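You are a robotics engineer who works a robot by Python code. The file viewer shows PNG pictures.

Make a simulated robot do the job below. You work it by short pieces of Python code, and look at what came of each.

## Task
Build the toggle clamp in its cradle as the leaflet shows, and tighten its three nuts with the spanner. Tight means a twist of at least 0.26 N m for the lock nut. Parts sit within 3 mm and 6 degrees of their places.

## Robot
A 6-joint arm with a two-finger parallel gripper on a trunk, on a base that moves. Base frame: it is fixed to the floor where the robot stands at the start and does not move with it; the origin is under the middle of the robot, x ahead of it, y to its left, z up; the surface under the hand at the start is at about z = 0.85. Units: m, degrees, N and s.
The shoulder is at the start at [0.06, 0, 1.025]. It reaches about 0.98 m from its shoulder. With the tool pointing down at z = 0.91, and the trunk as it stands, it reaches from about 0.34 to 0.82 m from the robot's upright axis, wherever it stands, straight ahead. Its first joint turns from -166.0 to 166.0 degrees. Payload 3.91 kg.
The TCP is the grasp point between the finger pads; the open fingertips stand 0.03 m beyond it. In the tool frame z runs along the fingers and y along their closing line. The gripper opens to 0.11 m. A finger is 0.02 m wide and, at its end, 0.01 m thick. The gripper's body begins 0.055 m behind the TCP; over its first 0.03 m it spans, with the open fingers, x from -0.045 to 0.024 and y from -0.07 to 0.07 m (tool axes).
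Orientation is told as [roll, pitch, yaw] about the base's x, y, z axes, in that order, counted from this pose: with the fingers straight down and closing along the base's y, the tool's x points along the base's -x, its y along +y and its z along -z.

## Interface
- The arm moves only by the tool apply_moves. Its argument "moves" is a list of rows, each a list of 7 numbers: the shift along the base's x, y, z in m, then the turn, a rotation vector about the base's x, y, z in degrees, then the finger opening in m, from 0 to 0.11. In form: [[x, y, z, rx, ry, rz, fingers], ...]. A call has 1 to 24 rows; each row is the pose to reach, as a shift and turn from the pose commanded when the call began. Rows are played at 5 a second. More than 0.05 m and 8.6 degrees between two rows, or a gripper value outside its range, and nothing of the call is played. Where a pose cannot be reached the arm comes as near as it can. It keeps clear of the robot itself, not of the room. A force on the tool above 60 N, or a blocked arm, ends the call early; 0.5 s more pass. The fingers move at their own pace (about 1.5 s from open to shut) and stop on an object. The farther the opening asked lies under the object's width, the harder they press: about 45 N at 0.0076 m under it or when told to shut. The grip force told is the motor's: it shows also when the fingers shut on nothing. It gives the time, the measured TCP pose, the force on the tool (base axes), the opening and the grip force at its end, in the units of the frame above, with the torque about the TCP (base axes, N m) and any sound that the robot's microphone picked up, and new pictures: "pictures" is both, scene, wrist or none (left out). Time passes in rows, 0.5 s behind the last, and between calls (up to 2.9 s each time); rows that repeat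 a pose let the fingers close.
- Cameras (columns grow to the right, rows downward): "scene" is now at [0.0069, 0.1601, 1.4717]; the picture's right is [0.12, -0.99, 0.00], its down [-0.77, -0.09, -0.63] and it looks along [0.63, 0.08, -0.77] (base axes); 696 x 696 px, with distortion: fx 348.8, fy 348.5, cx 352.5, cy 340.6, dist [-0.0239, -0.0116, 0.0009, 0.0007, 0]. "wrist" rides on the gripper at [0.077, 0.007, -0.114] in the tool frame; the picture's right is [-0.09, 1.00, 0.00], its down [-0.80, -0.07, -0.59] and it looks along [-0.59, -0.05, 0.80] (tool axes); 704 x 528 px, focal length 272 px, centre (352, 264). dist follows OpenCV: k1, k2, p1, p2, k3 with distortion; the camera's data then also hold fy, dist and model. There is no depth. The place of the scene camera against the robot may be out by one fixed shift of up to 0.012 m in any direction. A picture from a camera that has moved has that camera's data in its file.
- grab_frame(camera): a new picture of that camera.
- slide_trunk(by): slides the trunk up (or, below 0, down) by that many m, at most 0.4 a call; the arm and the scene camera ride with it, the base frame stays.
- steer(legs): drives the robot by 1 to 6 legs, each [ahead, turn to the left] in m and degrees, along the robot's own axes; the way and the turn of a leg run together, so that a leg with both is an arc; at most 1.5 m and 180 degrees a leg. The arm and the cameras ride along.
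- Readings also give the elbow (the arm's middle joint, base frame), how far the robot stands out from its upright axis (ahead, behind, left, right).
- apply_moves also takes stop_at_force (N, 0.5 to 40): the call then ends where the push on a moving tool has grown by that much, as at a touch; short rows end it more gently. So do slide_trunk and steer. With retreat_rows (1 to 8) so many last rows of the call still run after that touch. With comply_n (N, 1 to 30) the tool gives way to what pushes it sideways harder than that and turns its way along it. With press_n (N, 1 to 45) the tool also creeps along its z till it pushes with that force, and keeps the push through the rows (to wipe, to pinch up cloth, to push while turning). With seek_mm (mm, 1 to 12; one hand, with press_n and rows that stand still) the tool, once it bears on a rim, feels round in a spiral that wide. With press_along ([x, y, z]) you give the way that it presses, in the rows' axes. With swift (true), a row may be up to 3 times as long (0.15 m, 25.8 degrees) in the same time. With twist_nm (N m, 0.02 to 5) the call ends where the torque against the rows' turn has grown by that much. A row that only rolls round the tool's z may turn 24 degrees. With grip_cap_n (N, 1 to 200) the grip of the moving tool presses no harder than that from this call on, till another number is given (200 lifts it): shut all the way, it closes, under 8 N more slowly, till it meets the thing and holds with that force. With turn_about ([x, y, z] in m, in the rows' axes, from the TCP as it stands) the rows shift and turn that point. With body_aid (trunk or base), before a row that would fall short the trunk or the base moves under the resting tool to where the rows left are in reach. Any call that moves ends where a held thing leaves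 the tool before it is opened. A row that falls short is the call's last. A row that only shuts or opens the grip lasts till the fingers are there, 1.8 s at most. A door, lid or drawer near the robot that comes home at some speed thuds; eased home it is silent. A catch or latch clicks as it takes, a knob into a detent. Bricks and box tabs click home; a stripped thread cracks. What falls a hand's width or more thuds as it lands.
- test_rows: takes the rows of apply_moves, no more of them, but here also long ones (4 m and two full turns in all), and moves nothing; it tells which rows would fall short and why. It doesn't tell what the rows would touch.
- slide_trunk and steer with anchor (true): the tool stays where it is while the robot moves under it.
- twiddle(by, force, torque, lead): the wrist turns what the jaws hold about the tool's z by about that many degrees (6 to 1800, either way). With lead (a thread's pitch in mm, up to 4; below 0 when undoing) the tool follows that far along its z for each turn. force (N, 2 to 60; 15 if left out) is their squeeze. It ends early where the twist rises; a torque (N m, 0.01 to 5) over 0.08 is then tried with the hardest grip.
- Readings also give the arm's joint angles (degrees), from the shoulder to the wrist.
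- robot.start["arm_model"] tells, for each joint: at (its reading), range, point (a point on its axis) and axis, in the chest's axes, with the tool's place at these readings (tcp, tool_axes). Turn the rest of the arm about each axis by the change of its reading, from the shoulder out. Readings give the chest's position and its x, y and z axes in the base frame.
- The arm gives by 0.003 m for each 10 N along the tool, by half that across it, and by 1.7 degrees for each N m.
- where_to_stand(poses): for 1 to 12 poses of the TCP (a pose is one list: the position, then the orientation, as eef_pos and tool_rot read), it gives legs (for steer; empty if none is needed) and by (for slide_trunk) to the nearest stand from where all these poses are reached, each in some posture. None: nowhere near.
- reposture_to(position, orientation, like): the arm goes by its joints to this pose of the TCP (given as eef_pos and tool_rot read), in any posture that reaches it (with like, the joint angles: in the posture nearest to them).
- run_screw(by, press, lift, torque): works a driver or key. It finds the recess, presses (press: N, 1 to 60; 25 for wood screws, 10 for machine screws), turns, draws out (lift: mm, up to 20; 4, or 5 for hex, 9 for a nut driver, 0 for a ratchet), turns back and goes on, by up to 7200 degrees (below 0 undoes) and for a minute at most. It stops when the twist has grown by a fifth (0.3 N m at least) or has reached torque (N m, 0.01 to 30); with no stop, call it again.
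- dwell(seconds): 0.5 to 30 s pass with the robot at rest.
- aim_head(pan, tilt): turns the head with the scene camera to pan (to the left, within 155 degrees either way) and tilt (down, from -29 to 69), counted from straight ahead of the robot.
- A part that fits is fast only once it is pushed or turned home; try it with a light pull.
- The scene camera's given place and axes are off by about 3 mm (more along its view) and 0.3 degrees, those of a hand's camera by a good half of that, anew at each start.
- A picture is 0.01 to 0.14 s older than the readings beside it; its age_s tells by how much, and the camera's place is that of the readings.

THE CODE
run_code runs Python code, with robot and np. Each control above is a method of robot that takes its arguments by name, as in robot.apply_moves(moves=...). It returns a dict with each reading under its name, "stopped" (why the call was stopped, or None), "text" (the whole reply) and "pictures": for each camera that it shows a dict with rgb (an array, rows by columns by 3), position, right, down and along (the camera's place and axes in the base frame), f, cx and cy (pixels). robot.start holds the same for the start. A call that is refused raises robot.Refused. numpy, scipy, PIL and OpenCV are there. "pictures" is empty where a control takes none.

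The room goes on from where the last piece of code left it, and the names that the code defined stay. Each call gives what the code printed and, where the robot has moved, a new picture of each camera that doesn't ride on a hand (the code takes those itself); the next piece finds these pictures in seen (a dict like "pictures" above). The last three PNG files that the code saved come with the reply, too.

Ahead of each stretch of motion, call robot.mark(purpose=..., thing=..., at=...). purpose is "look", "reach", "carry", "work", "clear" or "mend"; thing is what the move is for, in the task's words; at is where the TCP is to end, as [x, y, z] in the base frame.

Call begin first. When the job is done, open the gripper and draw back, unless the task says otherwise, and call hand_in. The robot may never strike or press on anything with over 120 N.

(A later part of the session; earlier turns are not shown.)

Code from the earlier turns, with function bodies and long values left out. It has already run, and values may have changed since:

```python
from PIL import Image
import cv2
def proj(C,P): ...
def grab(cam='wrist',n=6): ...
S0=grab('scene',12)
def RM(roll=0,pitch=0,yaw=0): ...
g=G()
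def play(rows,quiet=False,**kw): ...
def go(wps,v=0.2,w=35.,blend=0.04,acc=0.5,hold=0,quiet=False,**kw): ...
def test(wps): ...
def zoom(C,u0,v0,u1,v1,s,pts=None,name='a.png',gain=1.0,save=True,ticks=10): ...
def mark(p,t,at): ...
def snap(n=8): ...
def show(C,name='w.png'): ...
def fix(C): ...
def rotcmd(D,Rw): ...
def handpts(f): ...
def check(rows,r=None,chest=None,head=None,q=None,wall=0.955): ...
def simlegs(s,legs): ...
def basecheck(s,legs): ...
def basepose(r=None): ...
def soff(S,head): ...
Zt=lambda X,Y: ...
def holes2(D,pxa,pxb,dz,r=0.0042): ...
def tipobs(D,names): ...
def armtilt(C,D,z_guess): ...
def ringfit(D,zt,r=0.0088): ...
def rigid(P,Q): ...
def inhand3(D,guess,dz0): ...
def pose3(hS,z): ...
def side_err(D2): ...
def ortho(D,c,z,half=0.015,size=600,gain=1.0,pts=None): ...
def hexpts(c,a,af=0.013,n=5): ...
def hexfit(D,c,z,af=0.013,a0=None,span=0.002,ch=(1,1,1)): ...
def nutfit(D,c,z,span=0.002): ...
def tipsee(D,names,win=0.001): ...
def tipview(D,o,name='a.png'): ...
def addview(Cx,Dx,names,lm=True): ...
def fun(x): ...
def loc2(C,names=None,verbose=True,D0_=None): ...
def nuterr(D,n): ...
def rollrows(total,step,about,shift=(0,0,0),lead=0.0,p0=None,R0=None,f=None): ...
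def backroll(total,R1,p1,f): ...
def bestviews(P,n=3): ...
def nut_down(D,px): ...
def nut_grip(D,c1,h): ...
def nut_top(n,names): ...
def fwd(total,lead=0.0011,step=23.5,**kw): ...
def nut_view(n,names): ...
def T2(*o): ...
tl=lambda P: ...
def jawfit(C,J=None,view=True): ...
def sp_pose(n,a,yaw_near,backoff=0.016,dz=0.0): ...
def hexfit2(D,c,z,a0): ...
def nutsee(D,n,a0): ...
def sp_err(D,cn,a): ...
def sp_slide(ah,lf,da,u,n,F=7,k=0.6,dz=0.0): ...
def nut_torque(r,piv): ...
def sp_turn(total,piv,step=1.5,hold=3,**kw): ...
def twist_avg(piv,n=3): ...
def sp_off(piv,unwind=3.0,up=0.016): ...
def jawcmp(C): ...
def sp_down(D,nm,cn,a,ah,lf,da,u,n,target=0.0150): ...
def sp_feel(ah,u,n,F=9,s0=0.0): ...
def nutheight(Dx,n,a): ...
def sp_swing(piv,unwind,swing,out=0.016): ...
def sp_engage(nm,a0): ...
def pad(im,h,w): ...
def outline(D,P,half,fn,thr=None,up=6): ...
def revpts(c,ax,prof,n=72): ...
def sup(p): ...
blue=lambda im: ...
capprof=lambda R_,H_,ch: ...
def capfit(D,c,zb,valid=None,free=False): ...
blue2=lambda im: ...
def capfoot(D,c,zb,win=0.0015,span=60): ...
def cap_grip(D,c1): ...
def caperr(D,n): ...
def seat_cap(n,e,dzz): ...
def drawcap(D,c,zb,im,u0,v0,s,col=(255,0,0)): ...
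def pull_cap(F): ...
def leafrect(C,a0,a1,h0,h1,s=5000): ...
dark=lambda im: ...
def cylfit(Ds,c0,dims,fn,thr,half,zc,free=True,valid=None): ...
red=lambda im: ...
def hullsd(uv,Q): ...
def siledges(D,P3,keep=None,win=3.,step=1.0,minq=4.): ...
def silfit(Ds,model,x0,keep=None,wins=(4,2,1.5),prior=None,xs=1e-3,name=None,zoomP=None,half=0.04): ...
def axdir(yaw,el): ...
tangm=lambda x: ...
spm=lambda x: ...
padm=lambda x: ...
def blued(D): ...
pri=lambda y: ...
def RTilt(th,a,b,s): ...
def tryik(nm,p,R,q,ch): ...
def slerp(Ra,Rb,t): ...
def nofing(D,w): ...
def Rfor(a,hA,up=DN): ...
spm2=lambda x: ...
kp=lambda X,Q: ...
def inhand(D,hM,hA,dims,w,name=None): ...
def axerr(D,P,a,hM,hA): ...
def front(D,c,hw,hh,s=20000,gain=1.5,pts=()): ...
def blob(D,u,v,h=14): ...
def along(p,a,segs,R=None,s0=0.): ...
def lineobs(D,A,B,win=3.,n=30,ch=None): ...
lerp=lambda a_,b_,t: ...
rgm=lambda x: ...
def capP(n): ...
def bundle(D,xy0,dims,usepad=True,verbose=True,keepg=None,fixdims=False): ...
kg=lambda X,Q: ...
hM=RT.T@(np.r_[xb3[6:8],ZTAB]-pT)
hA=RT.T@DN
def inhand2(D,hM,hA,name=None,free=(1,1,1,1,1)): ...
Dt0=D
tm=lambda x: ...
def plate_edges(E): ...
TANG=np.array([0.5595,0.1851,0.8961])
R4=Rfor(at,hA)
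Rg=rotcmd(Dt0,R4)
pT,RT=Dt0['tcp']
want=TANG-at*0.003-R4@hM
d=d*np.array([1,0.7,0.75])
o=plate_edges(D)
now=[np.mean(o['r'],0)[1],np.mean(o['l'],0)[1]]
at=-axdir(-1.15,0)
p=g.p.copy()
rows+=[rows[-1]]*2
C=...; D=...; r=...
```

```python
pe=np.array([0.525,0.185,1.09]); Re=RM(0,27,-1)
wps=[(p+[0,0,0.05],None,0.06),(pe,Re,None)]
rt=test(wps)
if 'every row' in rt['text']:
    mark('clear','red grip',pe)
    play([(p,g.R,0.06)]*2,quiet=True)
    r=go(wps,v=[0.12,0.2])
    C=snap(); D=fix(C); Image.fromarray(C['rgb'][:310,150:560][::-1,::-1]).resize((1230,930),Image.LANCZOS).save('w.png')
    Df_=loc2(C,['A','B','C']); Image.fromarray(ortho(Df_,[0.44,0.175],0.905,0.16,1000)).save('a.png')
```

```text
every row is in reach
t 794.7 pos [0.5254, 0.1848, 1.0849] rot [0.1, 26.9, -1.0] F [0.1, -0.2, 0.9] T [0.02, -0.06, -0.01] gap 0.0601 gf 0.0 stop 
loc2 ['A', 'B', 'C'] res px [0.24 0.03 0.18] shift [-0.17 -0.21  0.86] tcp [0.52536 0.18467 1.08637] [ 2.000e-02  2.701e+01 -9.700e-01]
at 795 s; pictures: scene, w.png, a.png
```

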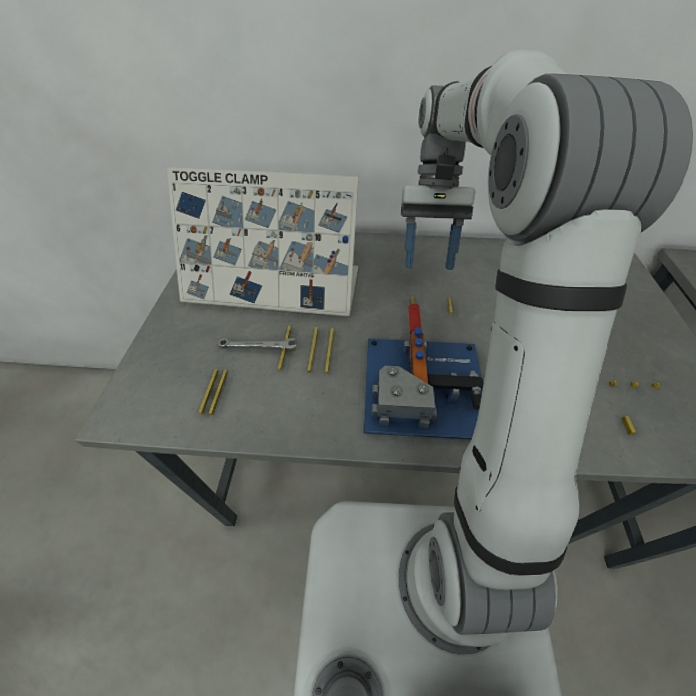

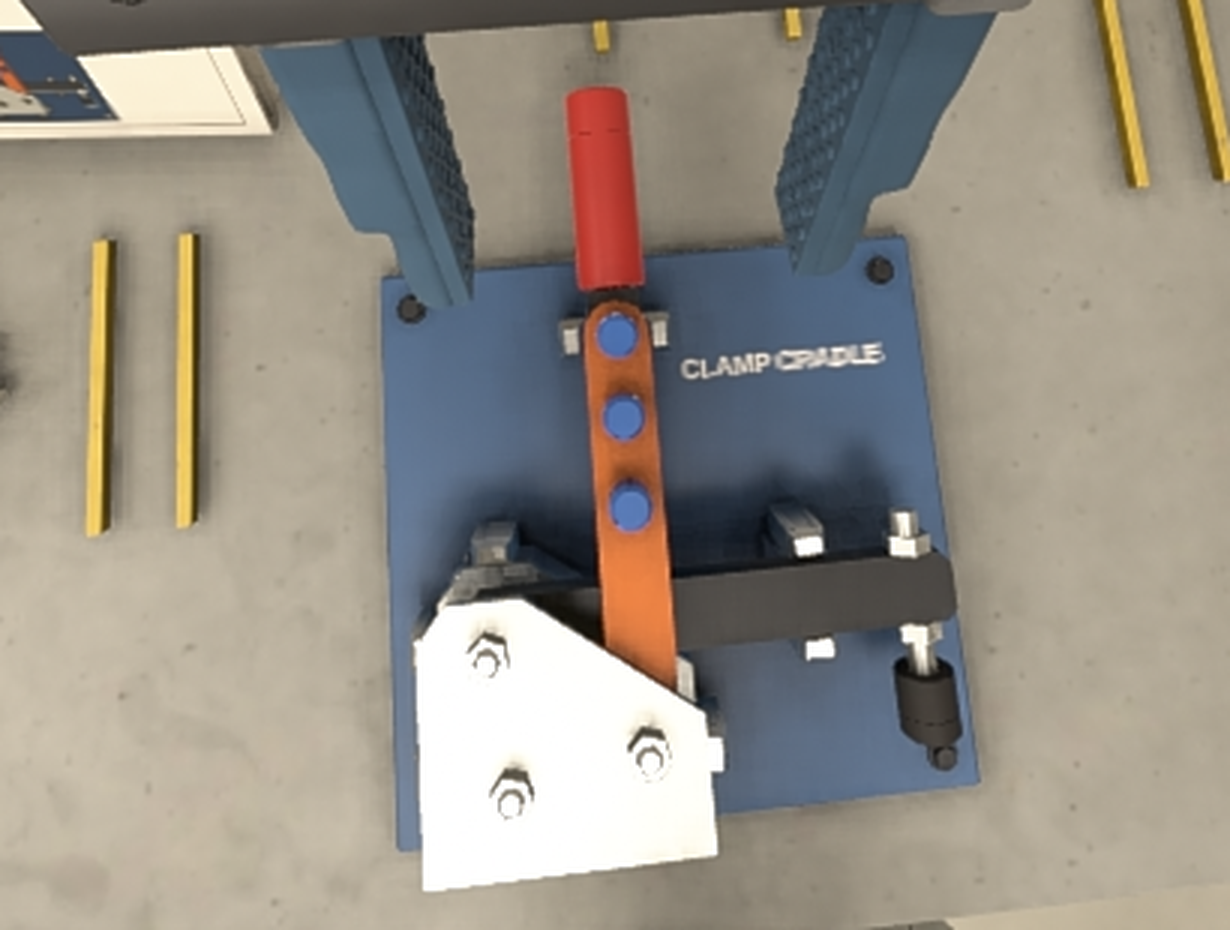

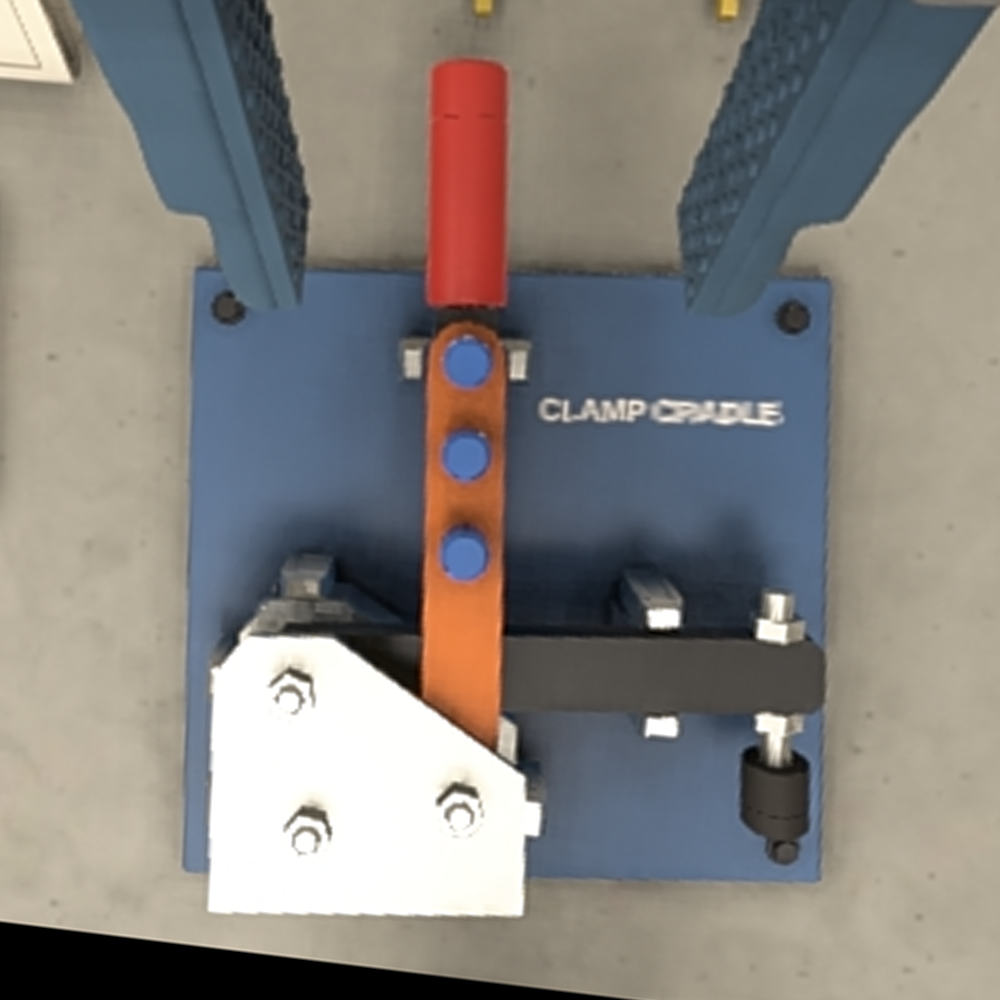

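```python
Sn=grab('scene'); St=S0
def tab(E):
    X,Y=np.meshgrid(np.linspace(0.95,0.22,584),np.linspace(0.92,-0.25,936),indexing='ij')
    uv=proj(E,np.c_[X.ravel(),Y.ravel(),np.full(X.size,0.865)]).astype(np.float32).reshape(*X.shape,2)
    return cv2.convertScaleAbs(cv2.remap(E['rgb'],uv[...,0],uv[...,1],cv2.INTER_CUBIC),alpha=1.3)
Image.fromarray(np.hstack([tab(St),tab(Sn)])).save('a.png')
```

```text
at 795 s; pictures: a.png
```

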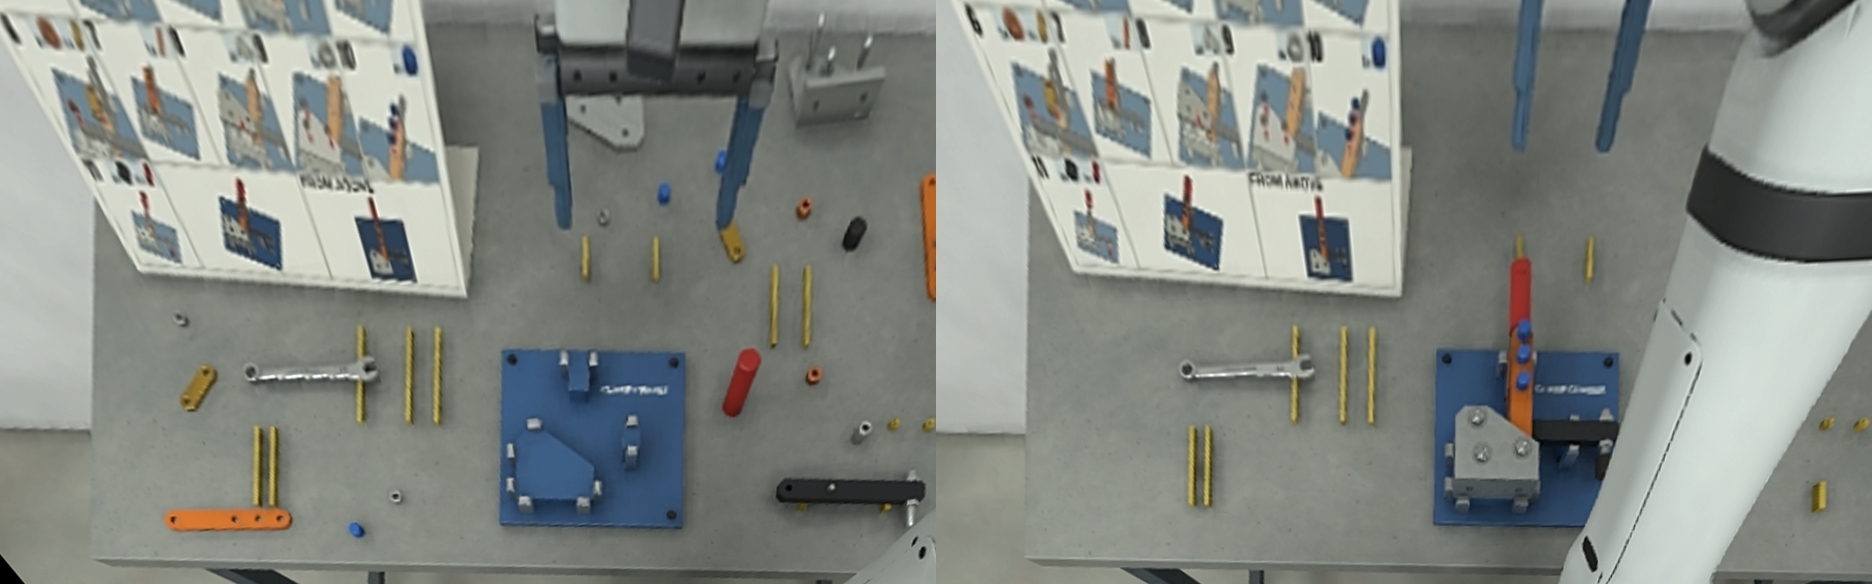

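Request:
hand_in()

```text
Handed in.
```

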